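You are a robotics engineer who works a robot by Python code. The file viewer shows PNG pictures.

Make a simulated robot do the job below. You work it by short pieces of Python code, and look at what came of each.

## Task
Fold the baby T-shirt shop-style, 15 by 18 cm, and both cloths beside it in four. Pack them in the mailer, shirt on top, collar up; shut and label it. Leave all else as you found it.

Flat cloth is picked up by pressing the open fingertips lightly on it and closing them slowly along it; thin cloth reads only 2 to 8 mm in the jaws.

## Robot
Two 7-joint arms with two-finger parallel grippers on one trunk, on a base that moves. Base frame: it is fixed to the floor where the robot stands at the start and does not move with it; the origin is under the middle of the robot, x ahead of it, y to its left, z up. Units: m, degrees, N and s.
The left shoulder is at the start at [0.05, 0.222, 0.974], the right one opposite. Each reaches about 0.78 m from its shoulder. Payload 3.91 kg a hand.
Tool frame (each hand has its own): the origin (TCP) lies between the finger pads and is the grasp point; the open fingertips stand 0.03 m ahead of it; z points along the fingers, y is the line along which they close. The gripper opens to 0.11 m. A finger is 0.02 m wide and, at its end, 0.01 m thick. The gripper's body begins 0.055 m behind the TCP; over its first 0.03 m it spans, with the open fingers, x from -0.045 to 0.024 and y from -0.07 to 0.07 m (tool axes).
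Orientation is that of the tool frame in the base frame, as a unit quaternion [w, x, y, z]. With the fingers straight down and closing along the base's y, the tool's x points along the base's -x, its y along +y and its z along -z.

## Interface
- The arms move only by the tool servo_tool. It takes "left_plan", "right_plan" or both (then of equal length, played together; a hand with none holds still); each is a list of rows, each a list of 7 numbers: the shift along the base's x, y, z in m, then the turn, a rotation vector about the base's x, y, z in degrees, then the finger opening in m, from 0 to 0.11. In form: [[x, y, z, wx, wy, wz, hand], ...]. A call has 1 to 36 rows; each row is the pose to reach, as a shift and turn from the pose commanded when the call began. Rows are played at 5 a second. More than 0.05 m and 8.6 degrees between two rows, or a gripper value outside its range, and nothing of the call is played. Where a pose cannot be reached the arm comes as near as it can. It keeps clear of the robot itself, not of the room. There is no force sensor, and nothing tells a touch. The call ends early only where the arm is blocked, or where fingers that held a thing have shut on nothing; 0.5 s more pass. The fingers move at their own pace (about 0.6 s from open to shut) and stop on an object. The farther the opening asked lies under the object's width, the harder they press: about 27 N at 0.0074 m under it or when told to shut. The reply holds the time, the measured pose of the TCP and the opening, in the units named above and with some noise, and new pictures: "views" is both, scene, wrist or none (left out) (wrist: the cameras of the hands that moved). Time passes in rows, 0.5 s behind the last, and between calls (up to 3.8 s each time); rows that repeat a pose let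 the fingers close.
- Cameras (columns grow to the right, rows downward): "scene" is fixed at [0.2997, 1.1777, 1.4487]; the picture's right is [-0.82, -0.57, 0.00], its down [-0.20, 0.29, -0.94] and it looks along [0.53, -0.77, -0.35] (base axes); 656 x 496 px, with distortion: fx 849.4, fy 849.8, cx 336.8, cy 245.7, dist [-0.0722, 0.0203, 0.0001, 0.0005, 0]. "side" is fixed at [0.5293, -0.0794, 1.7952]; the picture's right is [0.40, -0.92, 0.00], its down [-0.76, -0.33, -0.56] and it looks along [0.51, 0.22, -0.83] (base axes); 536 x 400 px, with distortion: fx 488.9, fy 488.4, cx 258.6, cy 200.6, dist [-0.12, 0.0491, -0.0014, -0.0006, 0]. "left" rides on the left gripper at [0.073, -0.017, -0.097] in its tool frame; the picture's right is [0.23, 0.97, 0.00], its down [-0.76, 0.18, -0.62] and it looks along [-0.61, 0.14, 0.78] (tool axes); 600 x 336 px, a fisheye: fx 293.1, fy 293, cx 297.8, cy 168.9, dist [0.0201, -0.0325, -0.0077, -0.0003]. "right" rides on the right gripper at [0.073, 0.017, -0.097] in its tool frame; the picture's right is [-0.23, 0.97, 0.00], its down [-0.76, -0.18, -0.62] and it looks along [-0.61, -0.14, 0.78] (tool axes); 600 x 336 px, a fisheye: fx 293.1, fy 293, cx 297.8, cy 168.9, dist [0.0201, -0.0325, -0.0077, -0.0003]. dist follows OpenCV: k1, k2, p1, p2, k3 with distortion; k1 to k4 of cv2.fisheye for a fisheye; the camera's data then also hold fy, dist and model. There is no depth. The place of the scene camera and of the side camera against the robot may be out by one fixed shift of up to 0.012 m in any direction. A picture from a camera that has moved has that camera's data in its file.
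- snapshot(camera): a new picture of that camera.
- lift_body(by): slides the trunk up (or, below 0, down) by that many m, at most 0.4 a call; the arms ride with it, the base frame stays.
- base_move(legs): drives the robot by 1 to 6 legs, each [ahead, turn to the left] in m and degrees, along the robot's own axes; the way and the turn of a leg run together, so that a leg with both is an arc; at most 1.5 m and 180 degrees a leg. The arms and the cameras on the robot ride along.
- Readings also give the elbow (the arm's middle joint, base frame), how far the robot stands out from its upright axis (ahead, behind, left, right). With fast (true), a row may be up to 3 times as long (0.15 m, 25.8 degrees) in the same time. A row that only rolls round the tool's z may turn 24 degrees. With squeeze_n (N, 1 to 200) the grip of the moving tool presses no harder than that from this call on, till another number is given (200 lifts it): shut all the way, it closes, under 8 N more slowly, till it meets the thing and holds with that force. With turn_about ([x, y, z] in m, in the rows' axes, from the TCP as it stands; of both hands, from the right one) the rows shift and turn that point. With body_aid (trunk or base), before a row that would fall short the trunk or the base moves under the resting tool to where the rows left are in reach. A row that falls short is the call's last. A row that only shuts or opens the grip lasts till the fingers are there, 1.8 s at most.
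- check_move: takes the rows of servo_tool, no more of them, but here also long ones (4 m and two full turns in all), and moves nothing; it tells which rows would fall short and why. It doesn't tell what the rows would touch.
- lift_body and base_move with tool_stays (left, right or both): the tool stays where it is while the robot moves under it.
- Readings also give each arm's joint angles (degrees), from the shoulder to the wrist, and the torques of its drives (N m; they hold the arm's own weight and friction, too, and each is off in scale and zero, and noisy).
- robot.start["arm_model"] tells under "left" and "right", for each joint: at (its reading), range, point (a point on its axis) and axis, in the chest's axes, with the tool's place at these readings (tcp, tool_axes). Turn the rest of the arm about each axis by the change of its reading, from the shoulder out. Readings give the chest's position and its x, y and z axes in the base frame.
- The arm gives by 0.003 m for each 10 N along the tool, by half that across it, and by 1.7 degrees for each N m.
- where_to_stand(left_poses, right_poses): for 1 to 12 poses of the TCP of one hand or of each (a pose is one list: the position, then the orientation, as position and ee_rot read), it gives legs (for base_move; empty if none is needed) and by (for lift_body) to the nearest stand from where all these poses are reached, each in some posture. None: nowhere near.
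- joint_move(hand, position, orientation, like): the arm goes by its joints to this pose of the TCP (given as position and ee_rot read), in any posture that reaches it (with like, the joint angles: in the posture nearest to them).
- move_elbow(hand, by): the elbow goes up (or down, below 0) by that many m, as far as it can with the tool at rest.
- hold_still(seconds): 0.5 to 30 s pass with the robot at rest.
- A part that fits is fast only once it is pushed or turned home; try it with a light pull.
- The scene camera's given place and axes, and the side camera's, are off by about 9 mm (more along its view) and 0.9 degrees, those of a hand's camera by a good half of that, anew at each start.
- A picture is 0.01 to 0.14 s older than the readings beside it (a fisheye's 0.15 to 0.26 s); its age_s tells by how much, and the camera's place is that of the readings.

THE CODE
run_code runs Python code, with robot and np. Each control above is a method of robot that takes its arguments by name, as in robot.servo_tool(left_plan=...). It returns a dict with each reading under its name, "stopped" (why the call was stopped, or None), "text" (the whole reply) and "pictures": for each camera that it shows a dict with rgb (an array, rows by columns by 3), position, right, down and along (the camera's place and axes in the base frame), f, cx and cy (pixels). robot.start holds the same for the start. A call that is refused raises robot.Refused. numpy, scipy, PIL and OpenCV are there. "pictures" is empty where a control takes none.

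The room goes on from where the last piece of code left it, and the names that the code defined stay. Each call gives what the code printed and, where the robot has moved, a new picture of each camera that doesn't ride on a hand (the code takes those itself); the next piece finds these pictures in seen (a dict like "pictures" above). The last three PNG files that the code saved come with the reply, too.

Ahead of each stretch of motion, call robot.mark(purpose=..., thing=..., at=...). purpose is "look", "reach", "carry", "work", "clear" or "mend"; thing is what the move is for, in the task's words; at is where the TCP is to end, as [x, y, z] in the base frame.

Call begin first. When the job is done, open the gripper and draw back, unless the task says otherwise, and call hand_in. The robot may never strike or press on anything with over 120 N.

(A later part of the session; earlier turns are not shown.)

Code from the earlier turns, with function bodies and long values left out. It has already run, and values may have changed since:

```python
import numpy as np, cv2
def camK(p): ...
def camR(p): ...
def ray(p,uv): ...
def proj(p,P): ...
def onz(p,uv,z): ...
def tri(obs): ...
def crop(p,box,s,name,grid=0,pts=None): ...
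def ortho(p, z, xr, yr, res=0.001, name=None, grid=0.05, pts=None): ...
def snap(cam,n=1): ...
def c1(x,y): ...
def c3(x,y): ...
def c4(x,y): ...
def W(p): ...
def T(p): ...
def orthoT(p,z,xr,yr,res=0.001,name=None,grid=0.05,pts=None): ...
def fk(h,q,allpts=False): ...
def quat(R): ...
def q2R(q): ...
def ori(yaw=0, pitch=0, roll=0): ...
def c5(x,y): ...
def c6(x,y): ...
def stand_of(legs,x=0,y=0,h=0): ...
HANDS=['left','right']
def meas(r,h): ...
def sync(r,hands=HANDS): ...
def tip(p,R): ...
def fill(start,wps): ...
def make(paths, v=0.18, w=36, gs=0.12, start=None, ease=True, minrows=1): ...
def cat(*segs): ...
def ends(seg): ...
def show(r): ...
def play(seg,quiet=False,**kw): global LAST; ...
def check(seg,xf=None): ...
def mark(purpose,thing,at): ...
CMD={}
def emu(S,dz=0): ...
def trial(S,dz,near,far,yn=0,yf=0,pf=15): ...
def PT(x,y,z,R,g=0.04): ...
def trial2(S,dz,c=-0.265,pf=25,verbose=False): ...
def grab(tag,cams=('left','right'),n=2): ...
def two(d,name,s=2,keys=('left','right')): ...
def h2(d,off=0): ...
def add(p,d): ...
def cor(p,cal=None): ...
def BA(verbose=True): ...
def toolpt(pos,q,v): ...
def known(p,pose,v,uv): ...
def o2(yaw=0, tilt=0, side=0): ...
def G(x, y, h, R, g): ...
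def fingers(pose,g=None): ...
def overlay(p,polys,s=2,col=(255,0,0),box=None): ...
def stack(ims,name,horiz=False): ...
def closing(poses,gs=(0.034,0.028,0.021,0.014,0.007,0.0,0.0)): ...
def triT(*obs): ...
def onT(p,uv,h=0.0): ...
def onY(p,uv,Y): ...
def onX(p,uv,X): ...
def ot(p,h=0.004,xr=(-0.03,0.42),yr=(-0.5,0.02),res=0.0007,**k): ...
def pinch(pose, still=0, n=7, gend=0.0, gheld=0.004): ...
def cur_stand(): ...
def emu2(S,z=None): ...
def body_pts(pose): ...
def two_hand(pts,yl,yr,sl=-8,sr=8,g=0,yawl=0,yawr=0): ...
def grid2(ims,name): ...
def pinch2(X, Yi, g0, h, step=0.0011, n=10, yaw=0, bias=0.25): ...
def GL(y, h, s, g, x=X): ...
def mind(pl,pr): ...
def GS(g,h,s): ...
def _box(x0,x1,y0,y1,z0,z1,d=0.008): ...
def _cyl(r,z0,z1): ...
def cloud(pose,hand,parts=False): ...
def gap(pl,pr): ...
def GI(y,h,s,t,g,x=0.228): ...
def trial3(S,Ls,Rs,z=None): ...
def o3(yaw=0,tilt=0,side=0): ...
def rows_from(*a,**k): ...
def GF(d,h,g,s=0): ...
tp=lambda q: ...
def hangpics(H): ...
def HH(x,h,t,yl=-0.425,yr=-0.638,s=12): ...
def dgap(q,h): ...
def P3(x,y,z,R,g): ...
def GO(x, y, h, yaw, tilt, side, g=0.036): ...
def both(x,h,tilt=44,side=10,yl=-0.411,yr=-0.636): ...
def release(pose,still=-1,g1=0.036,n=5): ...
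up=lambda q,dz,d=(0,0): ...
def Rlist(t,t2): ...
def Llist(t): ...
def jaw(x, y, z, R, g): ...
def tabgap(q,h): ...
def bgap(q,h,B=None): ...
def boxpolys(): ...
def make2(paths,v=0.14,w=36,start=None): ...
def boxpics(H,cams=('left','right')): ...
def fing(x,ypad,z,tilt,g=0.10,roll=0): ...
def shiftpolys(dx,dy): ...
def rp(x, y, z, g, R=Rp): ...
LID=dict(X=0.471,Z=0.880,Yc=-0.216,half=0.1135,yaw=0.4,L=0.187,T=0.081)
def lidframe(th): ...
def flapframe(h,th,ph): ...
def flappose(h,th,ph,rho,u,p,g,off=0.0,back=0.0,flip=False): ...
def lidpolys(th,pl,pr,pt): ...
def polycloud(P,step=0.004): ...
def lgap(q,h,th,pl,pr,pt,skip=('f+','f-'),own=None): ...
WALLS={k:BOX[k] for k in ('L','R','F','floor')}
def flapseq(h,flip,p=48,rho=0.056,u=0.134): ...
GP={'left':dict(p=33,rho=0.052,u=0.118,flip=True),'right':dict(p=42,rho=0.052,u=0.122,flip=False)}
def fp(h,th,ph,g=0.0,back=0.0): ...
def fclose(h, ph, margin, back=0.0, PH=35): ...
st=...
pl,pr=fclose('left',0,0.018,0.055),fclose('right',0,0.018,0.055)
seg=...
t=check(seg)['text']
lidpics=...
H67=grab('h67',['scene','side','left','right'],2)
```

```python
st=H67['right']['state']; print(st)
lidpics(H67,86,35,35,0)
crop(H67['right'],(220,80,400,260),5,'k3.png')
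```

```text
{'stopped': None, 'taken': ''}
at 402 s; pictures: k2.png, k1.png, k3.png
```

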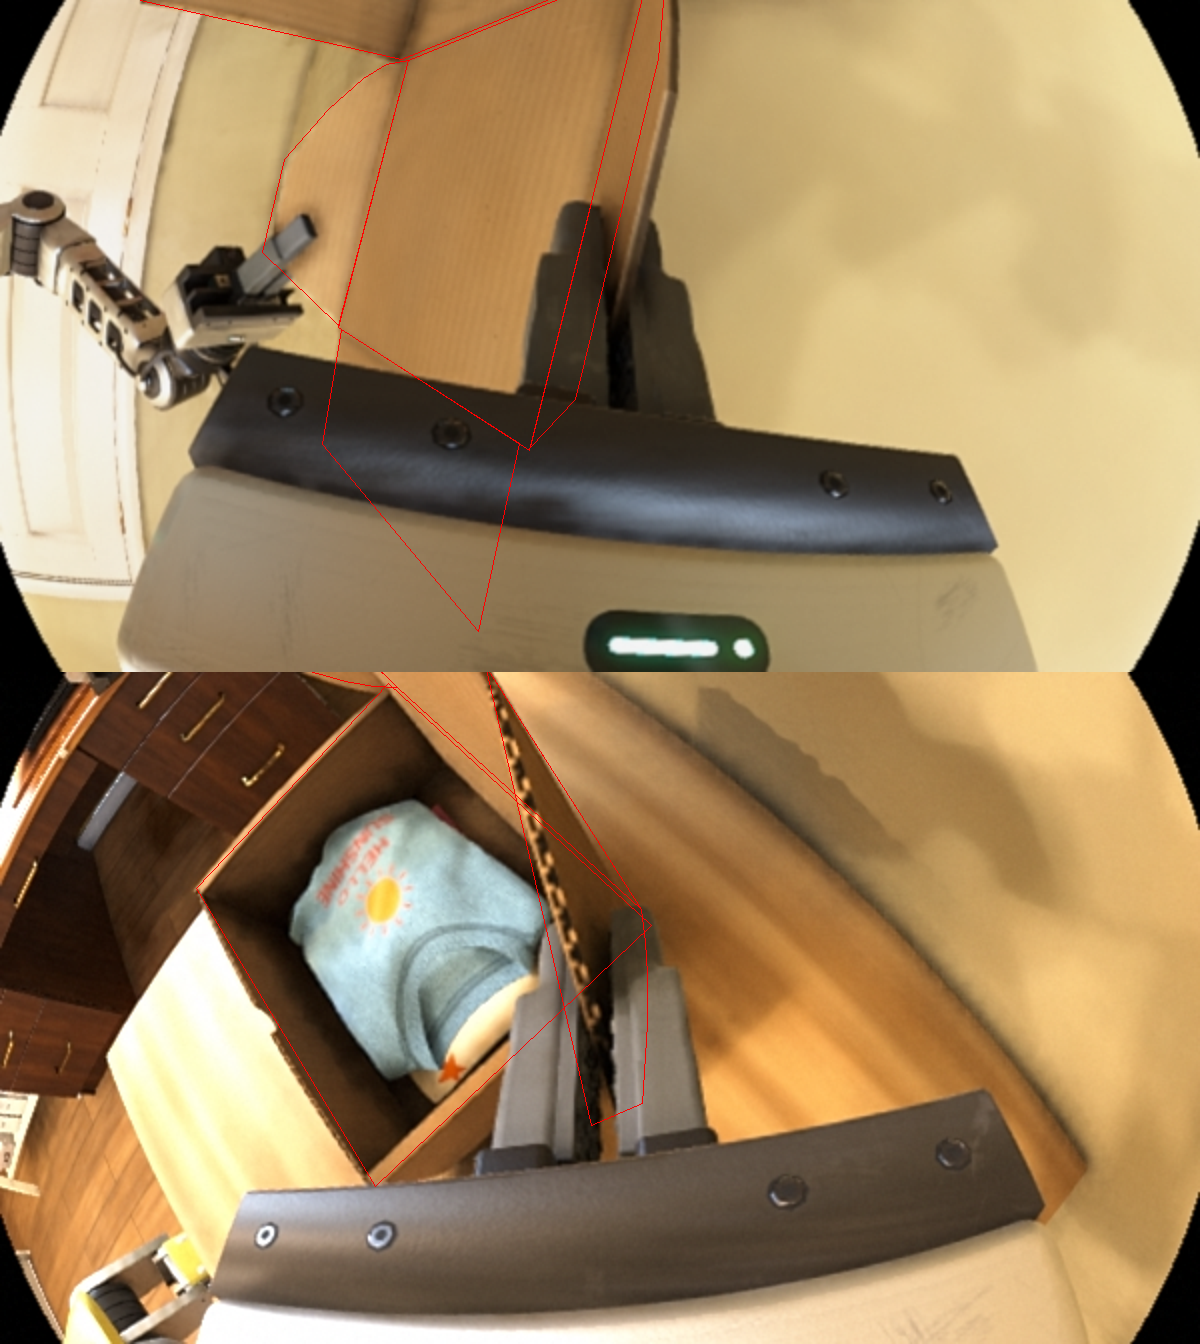

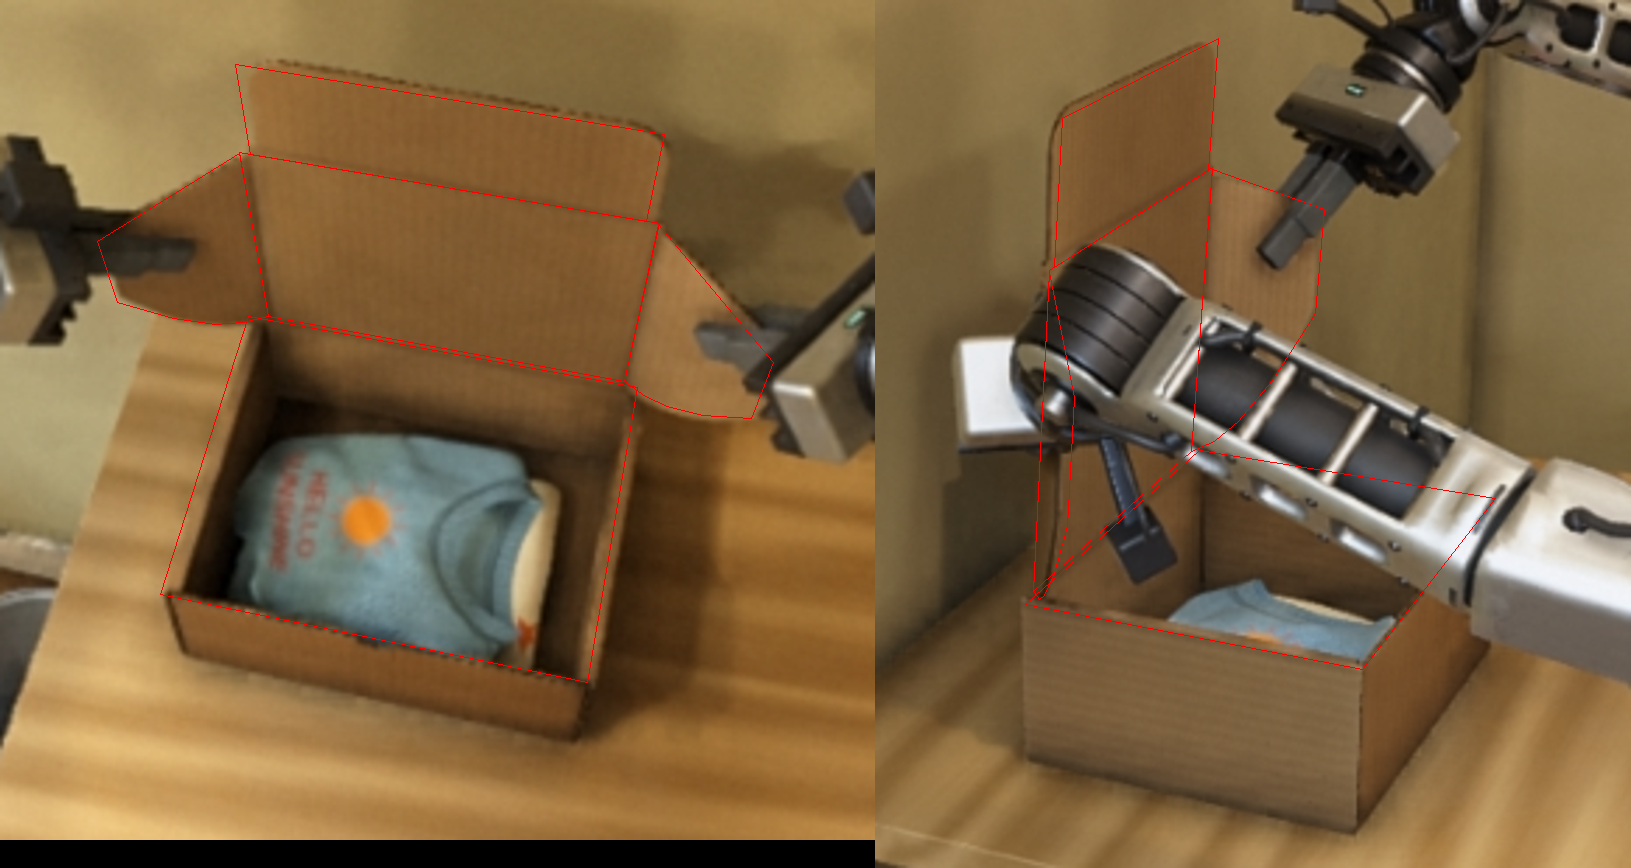

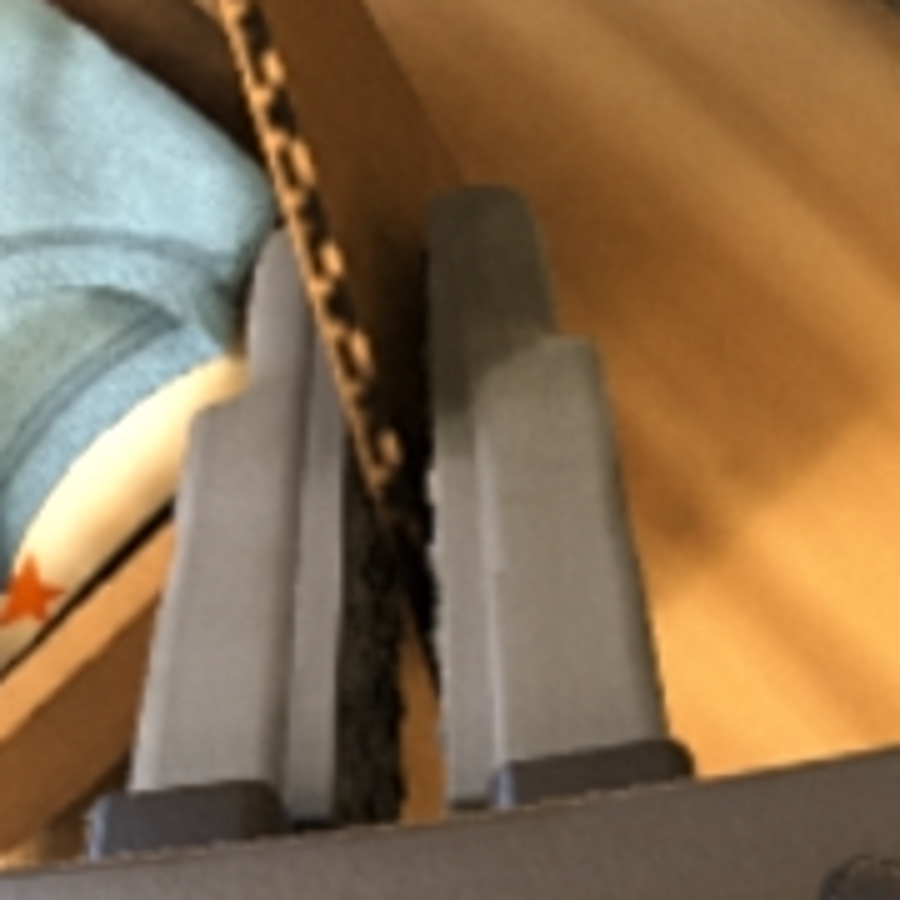

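```python
phs=[35,38,43,49,56,63,70,77,84,90,95,98]
seg={h:[fp(h,90,ph,0.008) for ph in phs] for h in HANDS}
t=check(seg)['text']; print(t,gap(seg['left'][-1],seg['right'][-1]))
if t.startswith('every'):
    mark('work','mailer',seg['left'][-1][0]); r=play(seg)
    H68=grab('h68',['scene','side','left','right'],1); lidpics(H68,90,95,95,0)
```

```text
every row is in reach (0.0514, 'wrist', 'wrist')
left tcp [ 0.3933 -0.1138  1.0092] tip [ 0.4186 -0.1101  0.9934] err mm [-0.3 -0.   0.3] 0.3deg grip 0.0078 q [69.0, 24.9, -63.8, 99.9, 21.7, -80.7, 60.3] tau [8.89, -1.24, 2.84, 1.58, -0.13, 0.38, -0.16]
right tcp [ 0.3976 -0.3202  1.0223] tip [ 0.4198 -0.3231  1.0023] err mm [-0.5 -0.5  0.2] 0.3deg grip 0.0082 q [82.4, 27.1, -73.6, 100.8, -143.4, 99.4, 80.0] tau [7.42, 1.0, 3.72, 2.17, -0.88, -0.33, -0.02]
t 405.2 stopped None chest [-0.1771 -0.3015  1.1114]
at 405 s; pictures: scene, side, k2.png, k1.png
```

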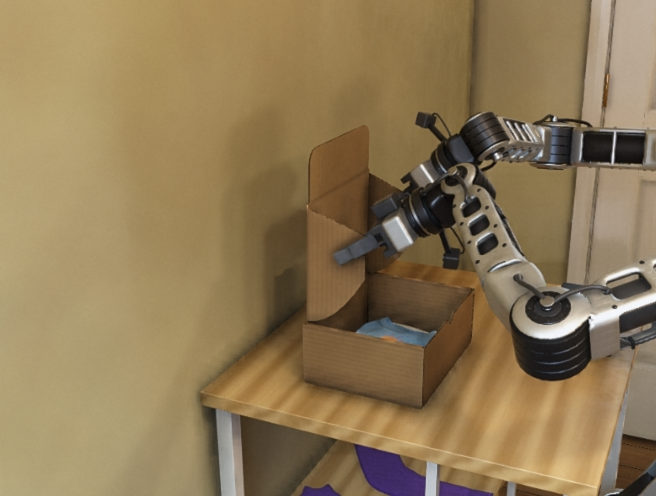

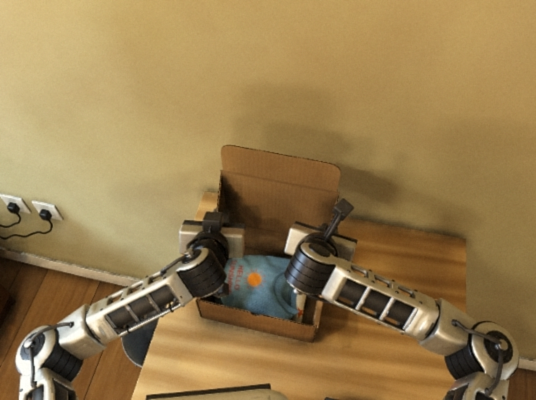

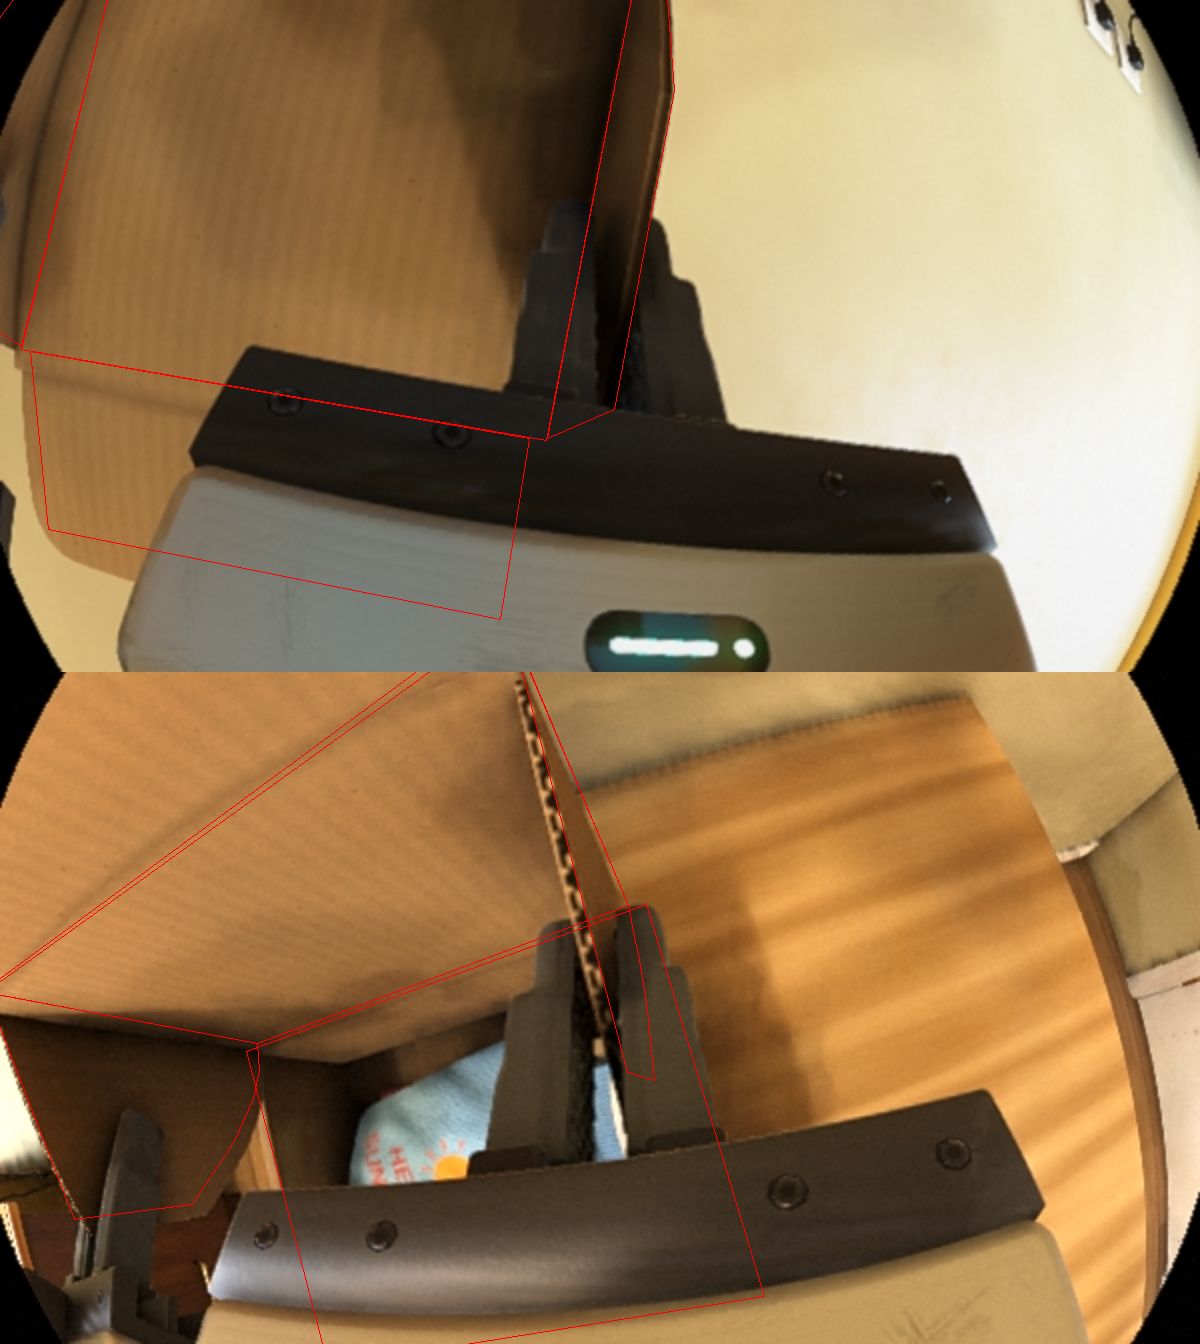

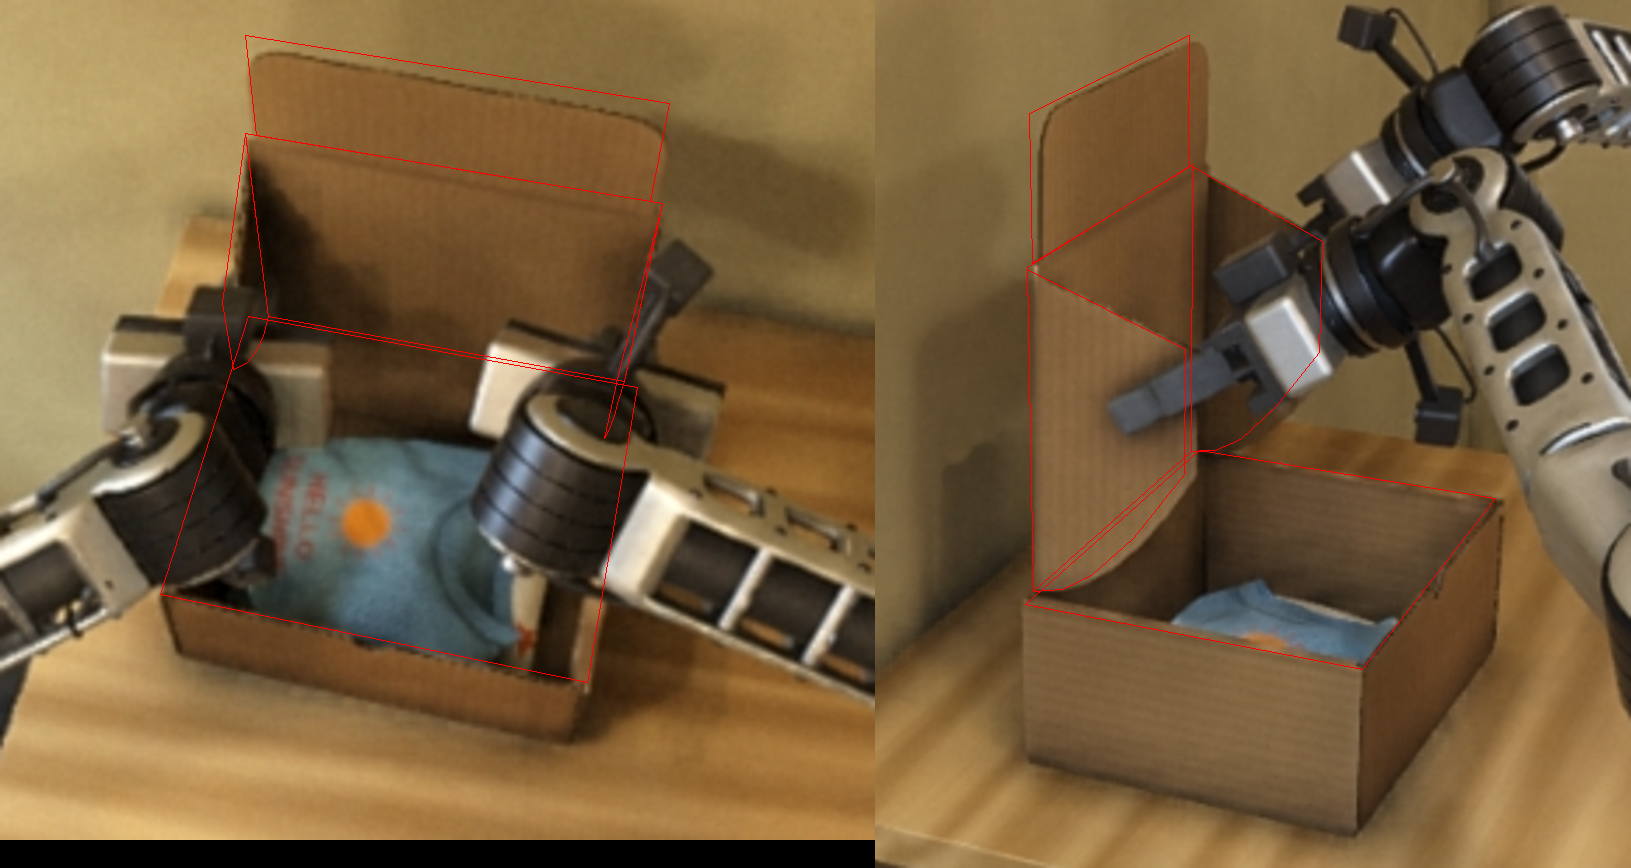

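```python
LID['yaw']=0.1
seg={h:[fp(h,90,96,0.0),fp(h,90,95.5,0.0),fp(h,90,95.5,0.0)]+[fp(h,th,95.5,0.0) for th in (88,84,79,74,69,64,59,55,52)] for h in HANDS}
t=check(seg)['text']; print(t,[bgap(seg[h][-1],h,WALLS) for h in HANDS])
if t.startswith('every'):
    mark('work','mailer',seg['left'][-1][0]); r=play(seg,squeeze_n=6)
    H69=grab('h69',['scene','side','left','right'],1); lidpics(H69,50.5,95,95,0)
```

```text
every row is in reach [(0.0177, 'cam', 'F'), (0.0274, 'block', 'F')]
left tcp [ 0.3303 -0.1102  0.9347] tip [ 0.36   -0.1078  0.9379] err mm [-0.4 -0.1  0.6] 0.4deg grip 0.0029 q [42.2, 34.7, -73.1, 109.1, -46.8, -62.5, 96.6] tau [7.34, 0.42, 2.49, 3.42, -0.34, -0.04, -0.21]
right tcp [ 0.3252 -0.3232  0.9477] tip [ 0.355  -0.325   0.9458] err mm [-0.3 -0.6  1.3] 0.7deg grip 0.0029 q [104.4, 10.2, -138.2, 118.2, -164.4, 107.1, 144.8] tau [5.7, 1.26, 0.97, 0.46, -0.15, 0.36, 0.01]
t 408.0 stopped None chest [-0.1773 -0.3015  1.1122]
at 408 s; pictures: scene, side, k2.png, k1.png
```

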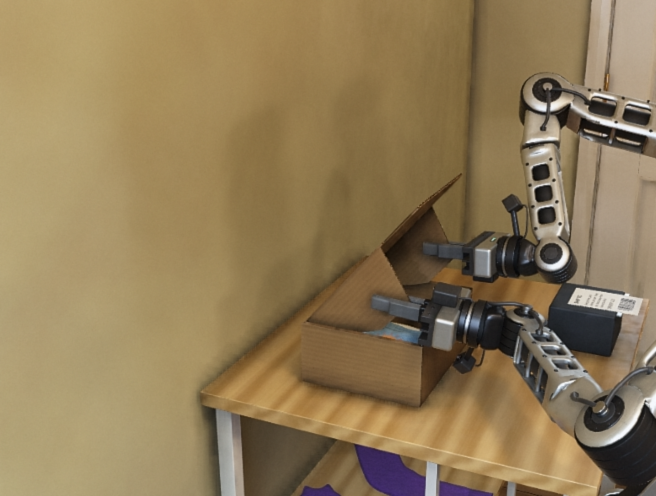

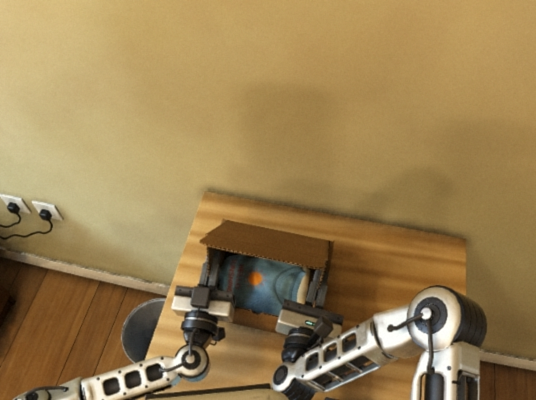

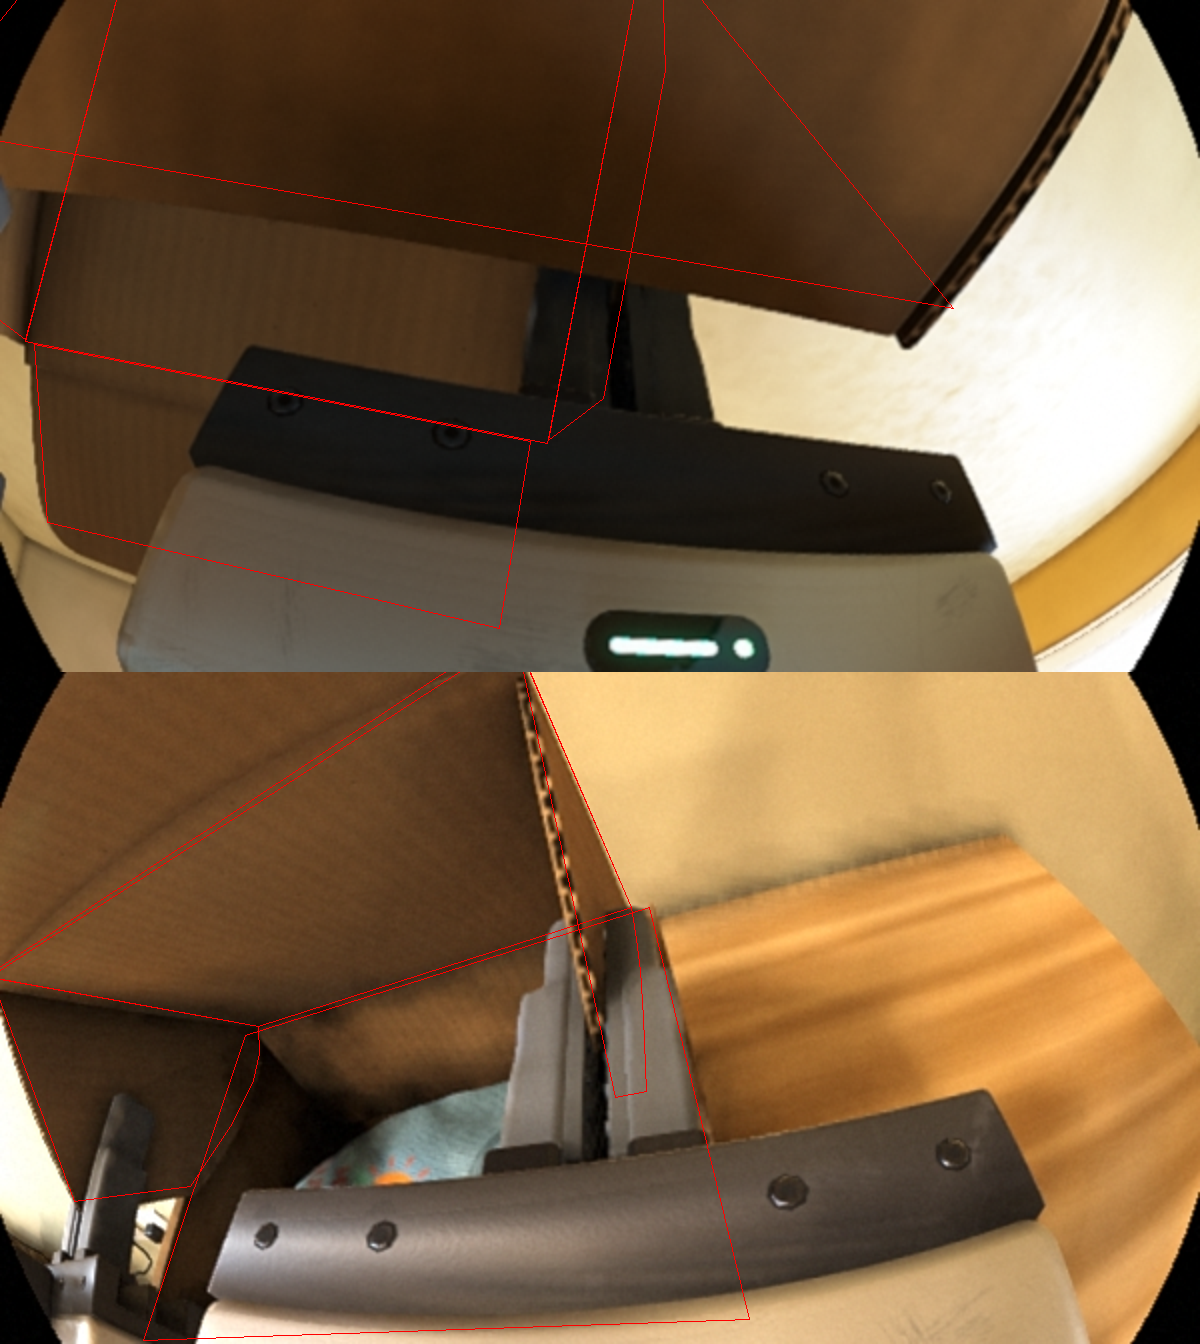

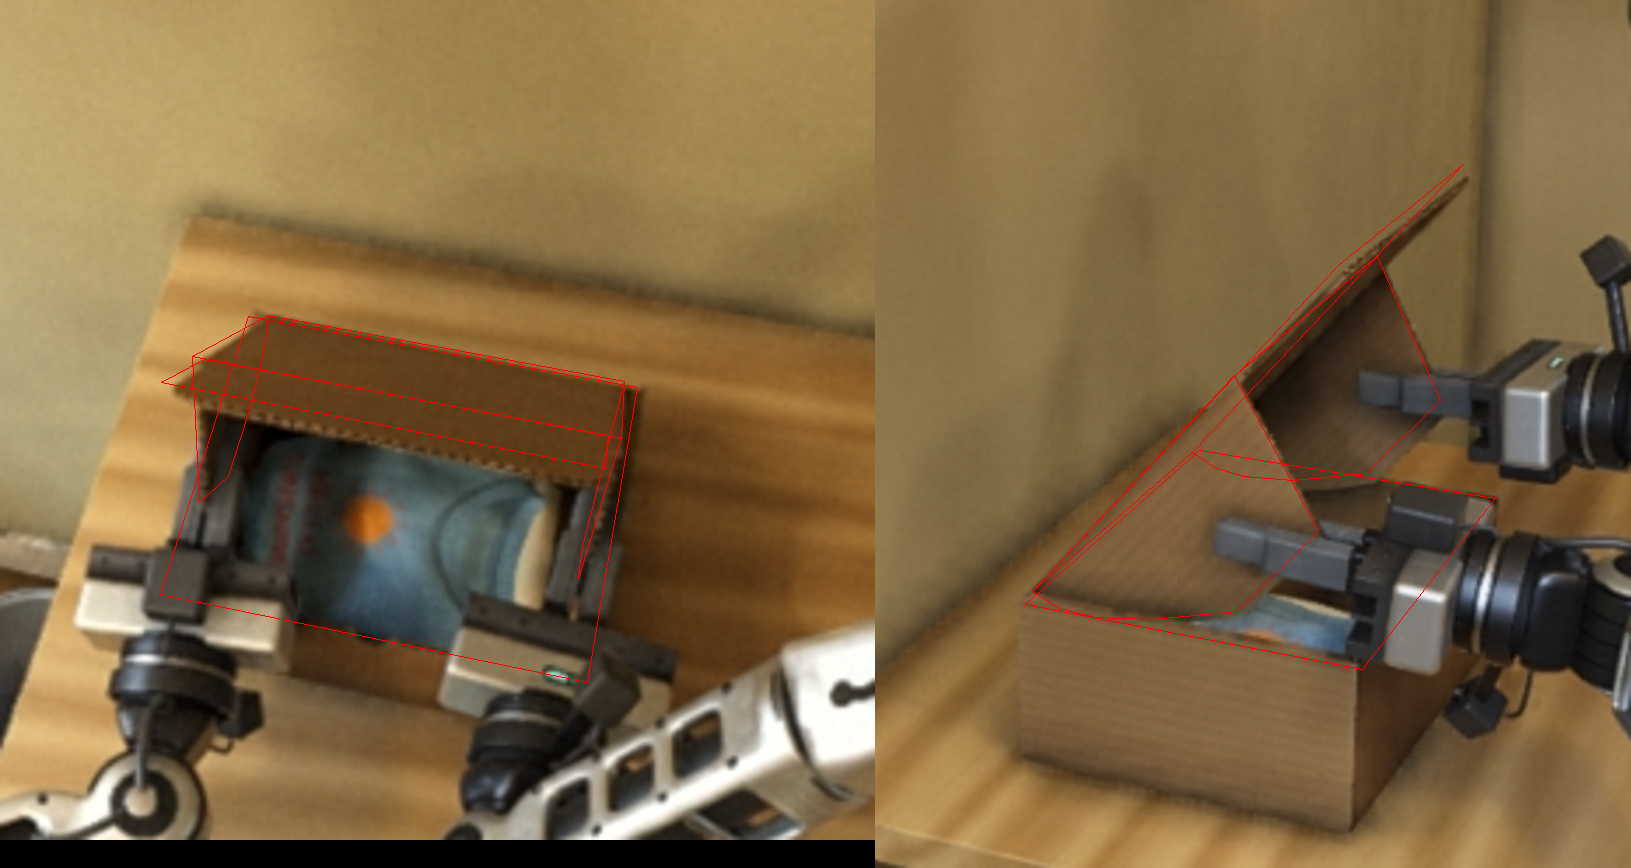

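```python
LID.update(X=0.473,yaw=0.0)
TH=49.5
def tuckpush(th,pt,rho,R,g,Y,clear=0.0):
    H,eu,en,ey=lidframe(th); a=np.radians(pt)
    dt=eu*np.cos(a)+en*np.sin(a); n=eu*np.sin(a)-en*np.cos(a)
    sup=0.0015+0.01*abs(n@R[:,0])+(g/2+0.01)*abs(n@R[:,1])+clear
    c=H+eu*LID['L']+dt*rho+n*sup+ey*(Y-LID['Yc'])
    return P3(c[0],c[1],c[2],R,g)
p0=CMD['right']
Ro=[(p0[0],p0[1],0.014),(p0[0]-p0[1][:,2]*0.012,p0[1],0.018),(p0[0]-p0[1][:,2]*0.032,p0[1],0.018),(p0[0]-p0[1][:,2]*0.052,p0[1],0.018)]
Ru=[P3(0.272,-0.32,0.985,o3(0,72,0),0.025),P3(0.255,-0.295,1.06,o3(0,46,0),0.04),P3(0.272,-0.26,1.112,o3(0,26,0),0.05),tuckpush(TH,0,0.058,o3(0,18,0),0.05,-0.24,0.012)]
arc=[(0,18),(10,18),(22,20),(35,22),(48,25),(61,28),(74,32),(87,36),(99,40),(110,43),(119,45)]
Ra=[tuckpush(TH,pt,0.058,o3(0,tl,0),0.05,-0.24) for pt,tl in arc]
segU=make({'right':Ru},v=0.14,w=40,start={'right':Ro[-1]})['right']
print(check({'right':Ro+Ru+Ra})['text'],len(segU))
print([lgap(q,'right',TH,95,95,0,skip=())[0] for q in Ro[2:]+segU])
print([lgap(q,'right',TH,95,95,pt,own='tuck') for q,(pt,_) in zip(Ra,arc)])
print([gap(CMD['left'],q)[0] for q in Ro+segU+Ra],[dgap(q,'right') for q in Ro[-1:]+segU[:4]])
print([lgap(CMD['left'],'left',TH,95,95,pt) for pt in (90,110,119,125)])
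```

```text
every row is in reach 12
[0.0081, 0.0102, 0.0206, 0.0438, 0.0609, 0.0616, 0.0502, 0.0405, 0.035, 0.0378, 0.0354, 0.0235, 0.0106, 0.0136]
[(0.0577, 'f+', 'lid'), (0.0557, 'f+', 'lid'), (0.0538, 'f-', 'lid'), (0.0517, 'f+', 'lid'), (0.0501, 'f+', 'lid'), (0.0489, 'f+', 'lid'), (0.0483, 'f-', 'lid'), (0.048, 'f+', 'lid'), (0.0477, 'f+', 'lid'), (0.0452, 'f+', 'lid'), (0.0431, 'f-', 'lid')]
[0.0737, 0.0738, 0.0738, 0.0738, 0.0838, 0.0972, 0.1101, 0.1251, 0.1319, 0.1377, 0.1488, 0.157, 0.1551, 0.1472, 0.1362, 0.1298, 0.1204, 0.1127, 0.1026, 0.0916, 0.0792, 0.0662, 0.0553, 0.0491, 0.0447, 0.0424, 0.0431] [0.072, 0.084, 0.109, 0.137, 0.17]
[(0.0156, 'block', 'tuck'), (0.0069, 'f-', 'tuck'), (0.0014, 'f-', 'tuck'), (0.0018, 'f+', 'tuck')]
at 408 s; pictures: scene, side
```

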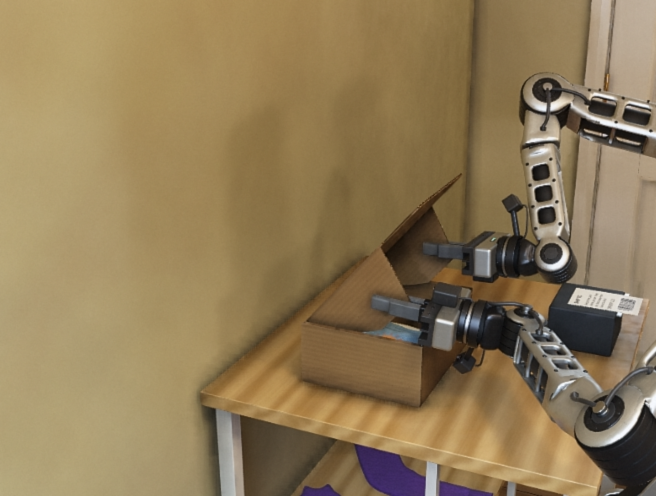

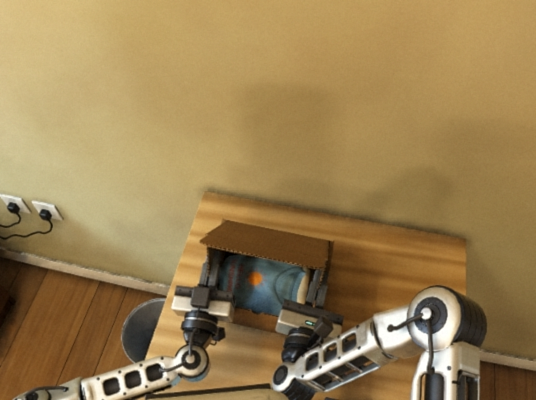

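```python
rows=[Ro[0],Ro[0]]+Ro[1:]+segU
rows[0]=(p0[0],p0[1],0.012); rows[1]=(p0[0]-p0[1][:,2]*0.002,p0[1],0.016)
seg={'right':rows,'left':[CMD['left']]*len(rows)}
mark('reach','mailer',rows[-1][0]); r=play(seg,squeeze_n=25)
H70=grab('h70',['scene','side','left','right'],1); lidpics(H70,TH,95,92,0)
```

```text
left tcp [ 0.3306 -0.1101  0.9342] tip [ 0.3604 -0.1078  0.9372] err mm [-0.1  0.1  0.1] 0.5deg grip 0.0027 q [42.4, 34.9, -73.0, 109.3, -46.3, -62.3, 96.4] tau [6.68, -0.2, 2.37, 2.28, -0.32, -0.06, -0.15]
right tcp [ 0.3217 -0.2399  1.1087] tip [ 0.3308 -0.2399  1.0801] err mm [-0.2  0.1 -0.9] 0.3deg grip 0.0503 q [119.9, 13.5, -98.0, 78.9, -78.5, 90.2, 74.5] tau [7.99, 2.61, 2.89, -1.38, -0.66, -0.05, -0.03]
t 412.1 stopped None chest [-0.1772 -0.3015  1.1109]
at 412 s; pictures: scene, side, k2.png, k1.png
```

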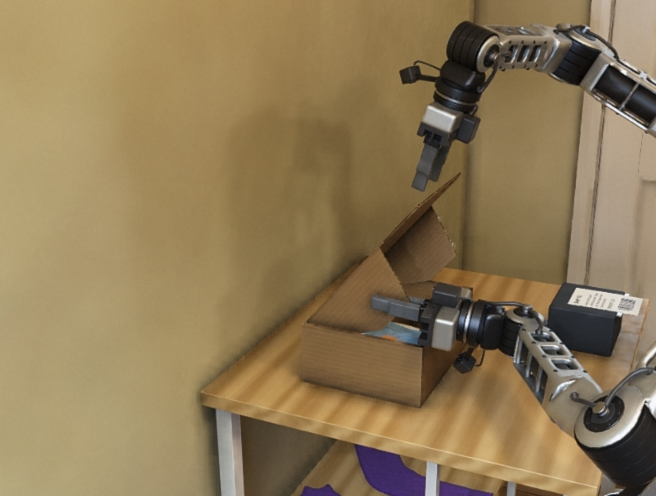

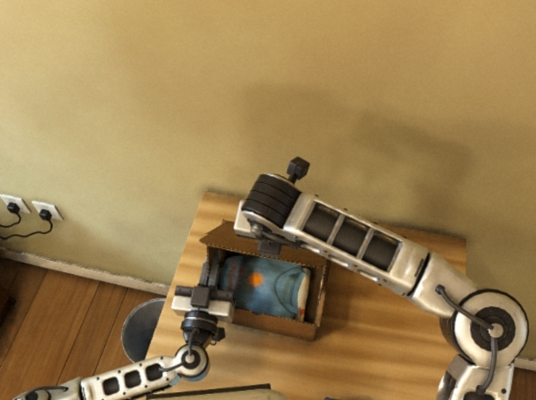

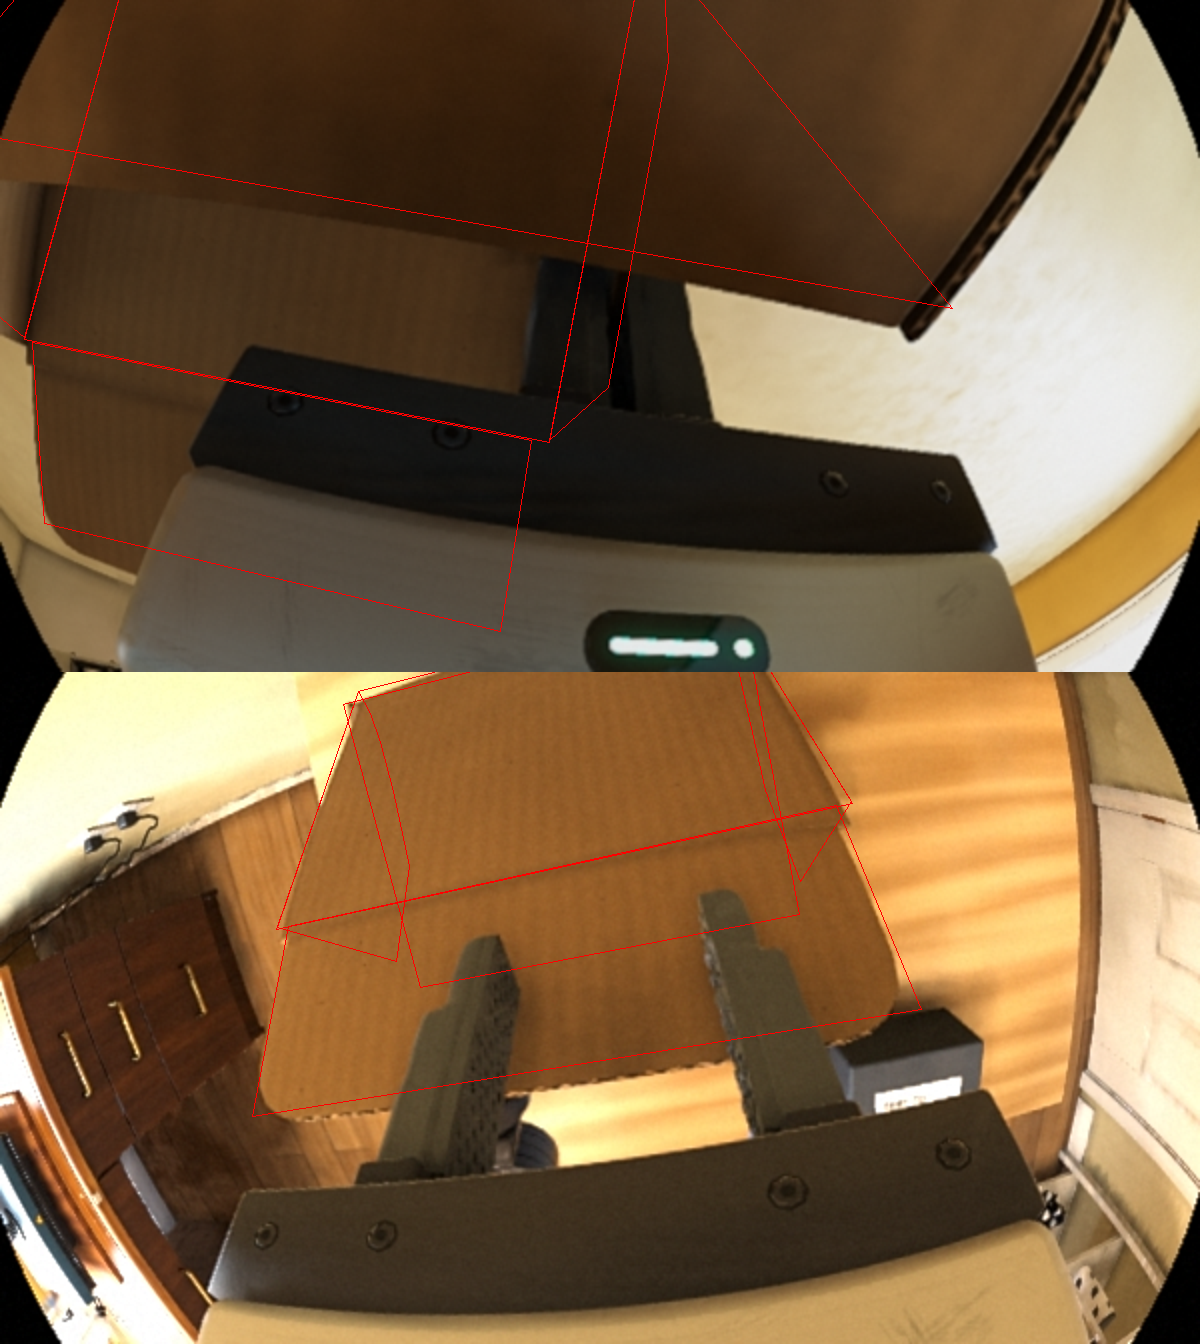

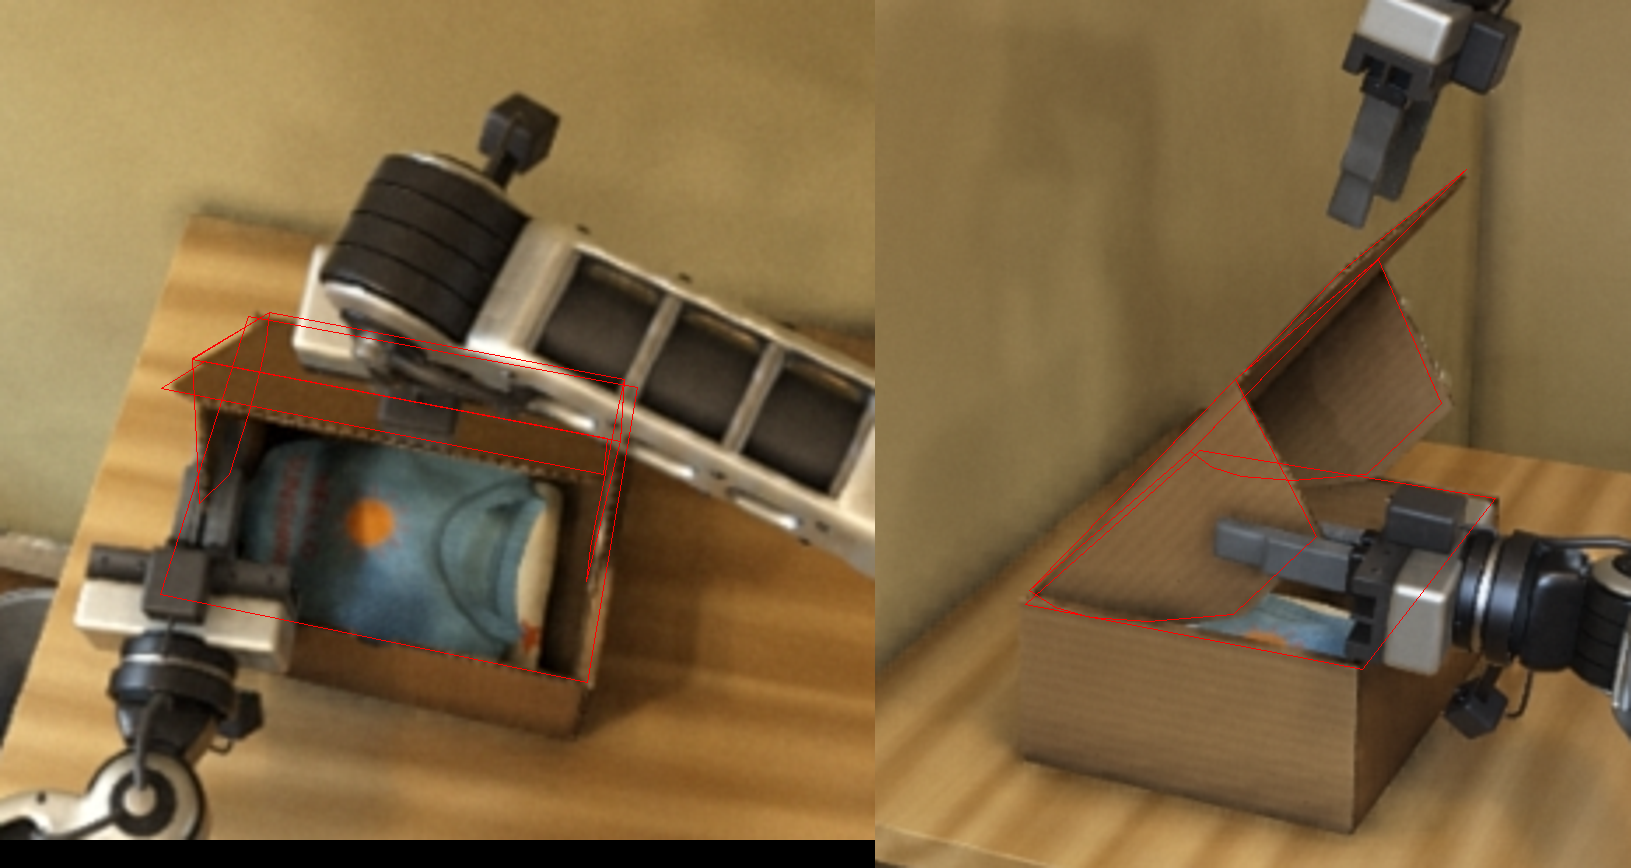

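```python
LID['L']=0.1895
arc=[(0,18),(9,18),(20,20),(32,22),(45,25),(58,28),(71,32),(84,36),(96,40),(106,43),(113,45)]
Ra=[tuckpush(TH,pt,0.057,o3(0,tl,0),0.05,-0.235) for pt,tl in arc]
t=check({'right':Ra})['text']; print(t,min(gap(CMD['left'],q) for q in Ra))
if t.startswith('every'):
    mark('work','mailer',Ra[-1][0]); r=play({'right':Ra})
    H71=grab('h71',['scene','side','left','right'],1); lidpics(H71,TH,95,90,113)
```

```text
every row is in reach (0.0399, 'rail', 'f-')
left tcp [ 0.3316 -0.1092  0.9333] tip [ 0.3613 -0.1067  0.9362] err mm [ 0.9  0.9 -0.8] 0.3deg grip 0.0029 q [42.4, 34.7, -73.1, 109.0, -46.0, -62.7, 96.0] tau [9.2, -1.41, 3.31, 4.92, -1.2, 0.07, 0.0]
right tcp [ 0.2969 -0.2343  0.9991] tip [ 0.3181 -0.234   0.9779] err mm [-2.2  0.7  2.7] 0.6deg grip 0.0503 q [118.1, 11.5, -113.7, 109.3, -113.6, 78.0, 112.7] tau [5.72, 2.18, 1.79, -1.11, -0.58, 0.19, -0.14]
t 414.7 stopped None chest [-0.1772 -0.3014  1.1112]
at 415 s; pictures: scene, side, k2.png, k1.png
```

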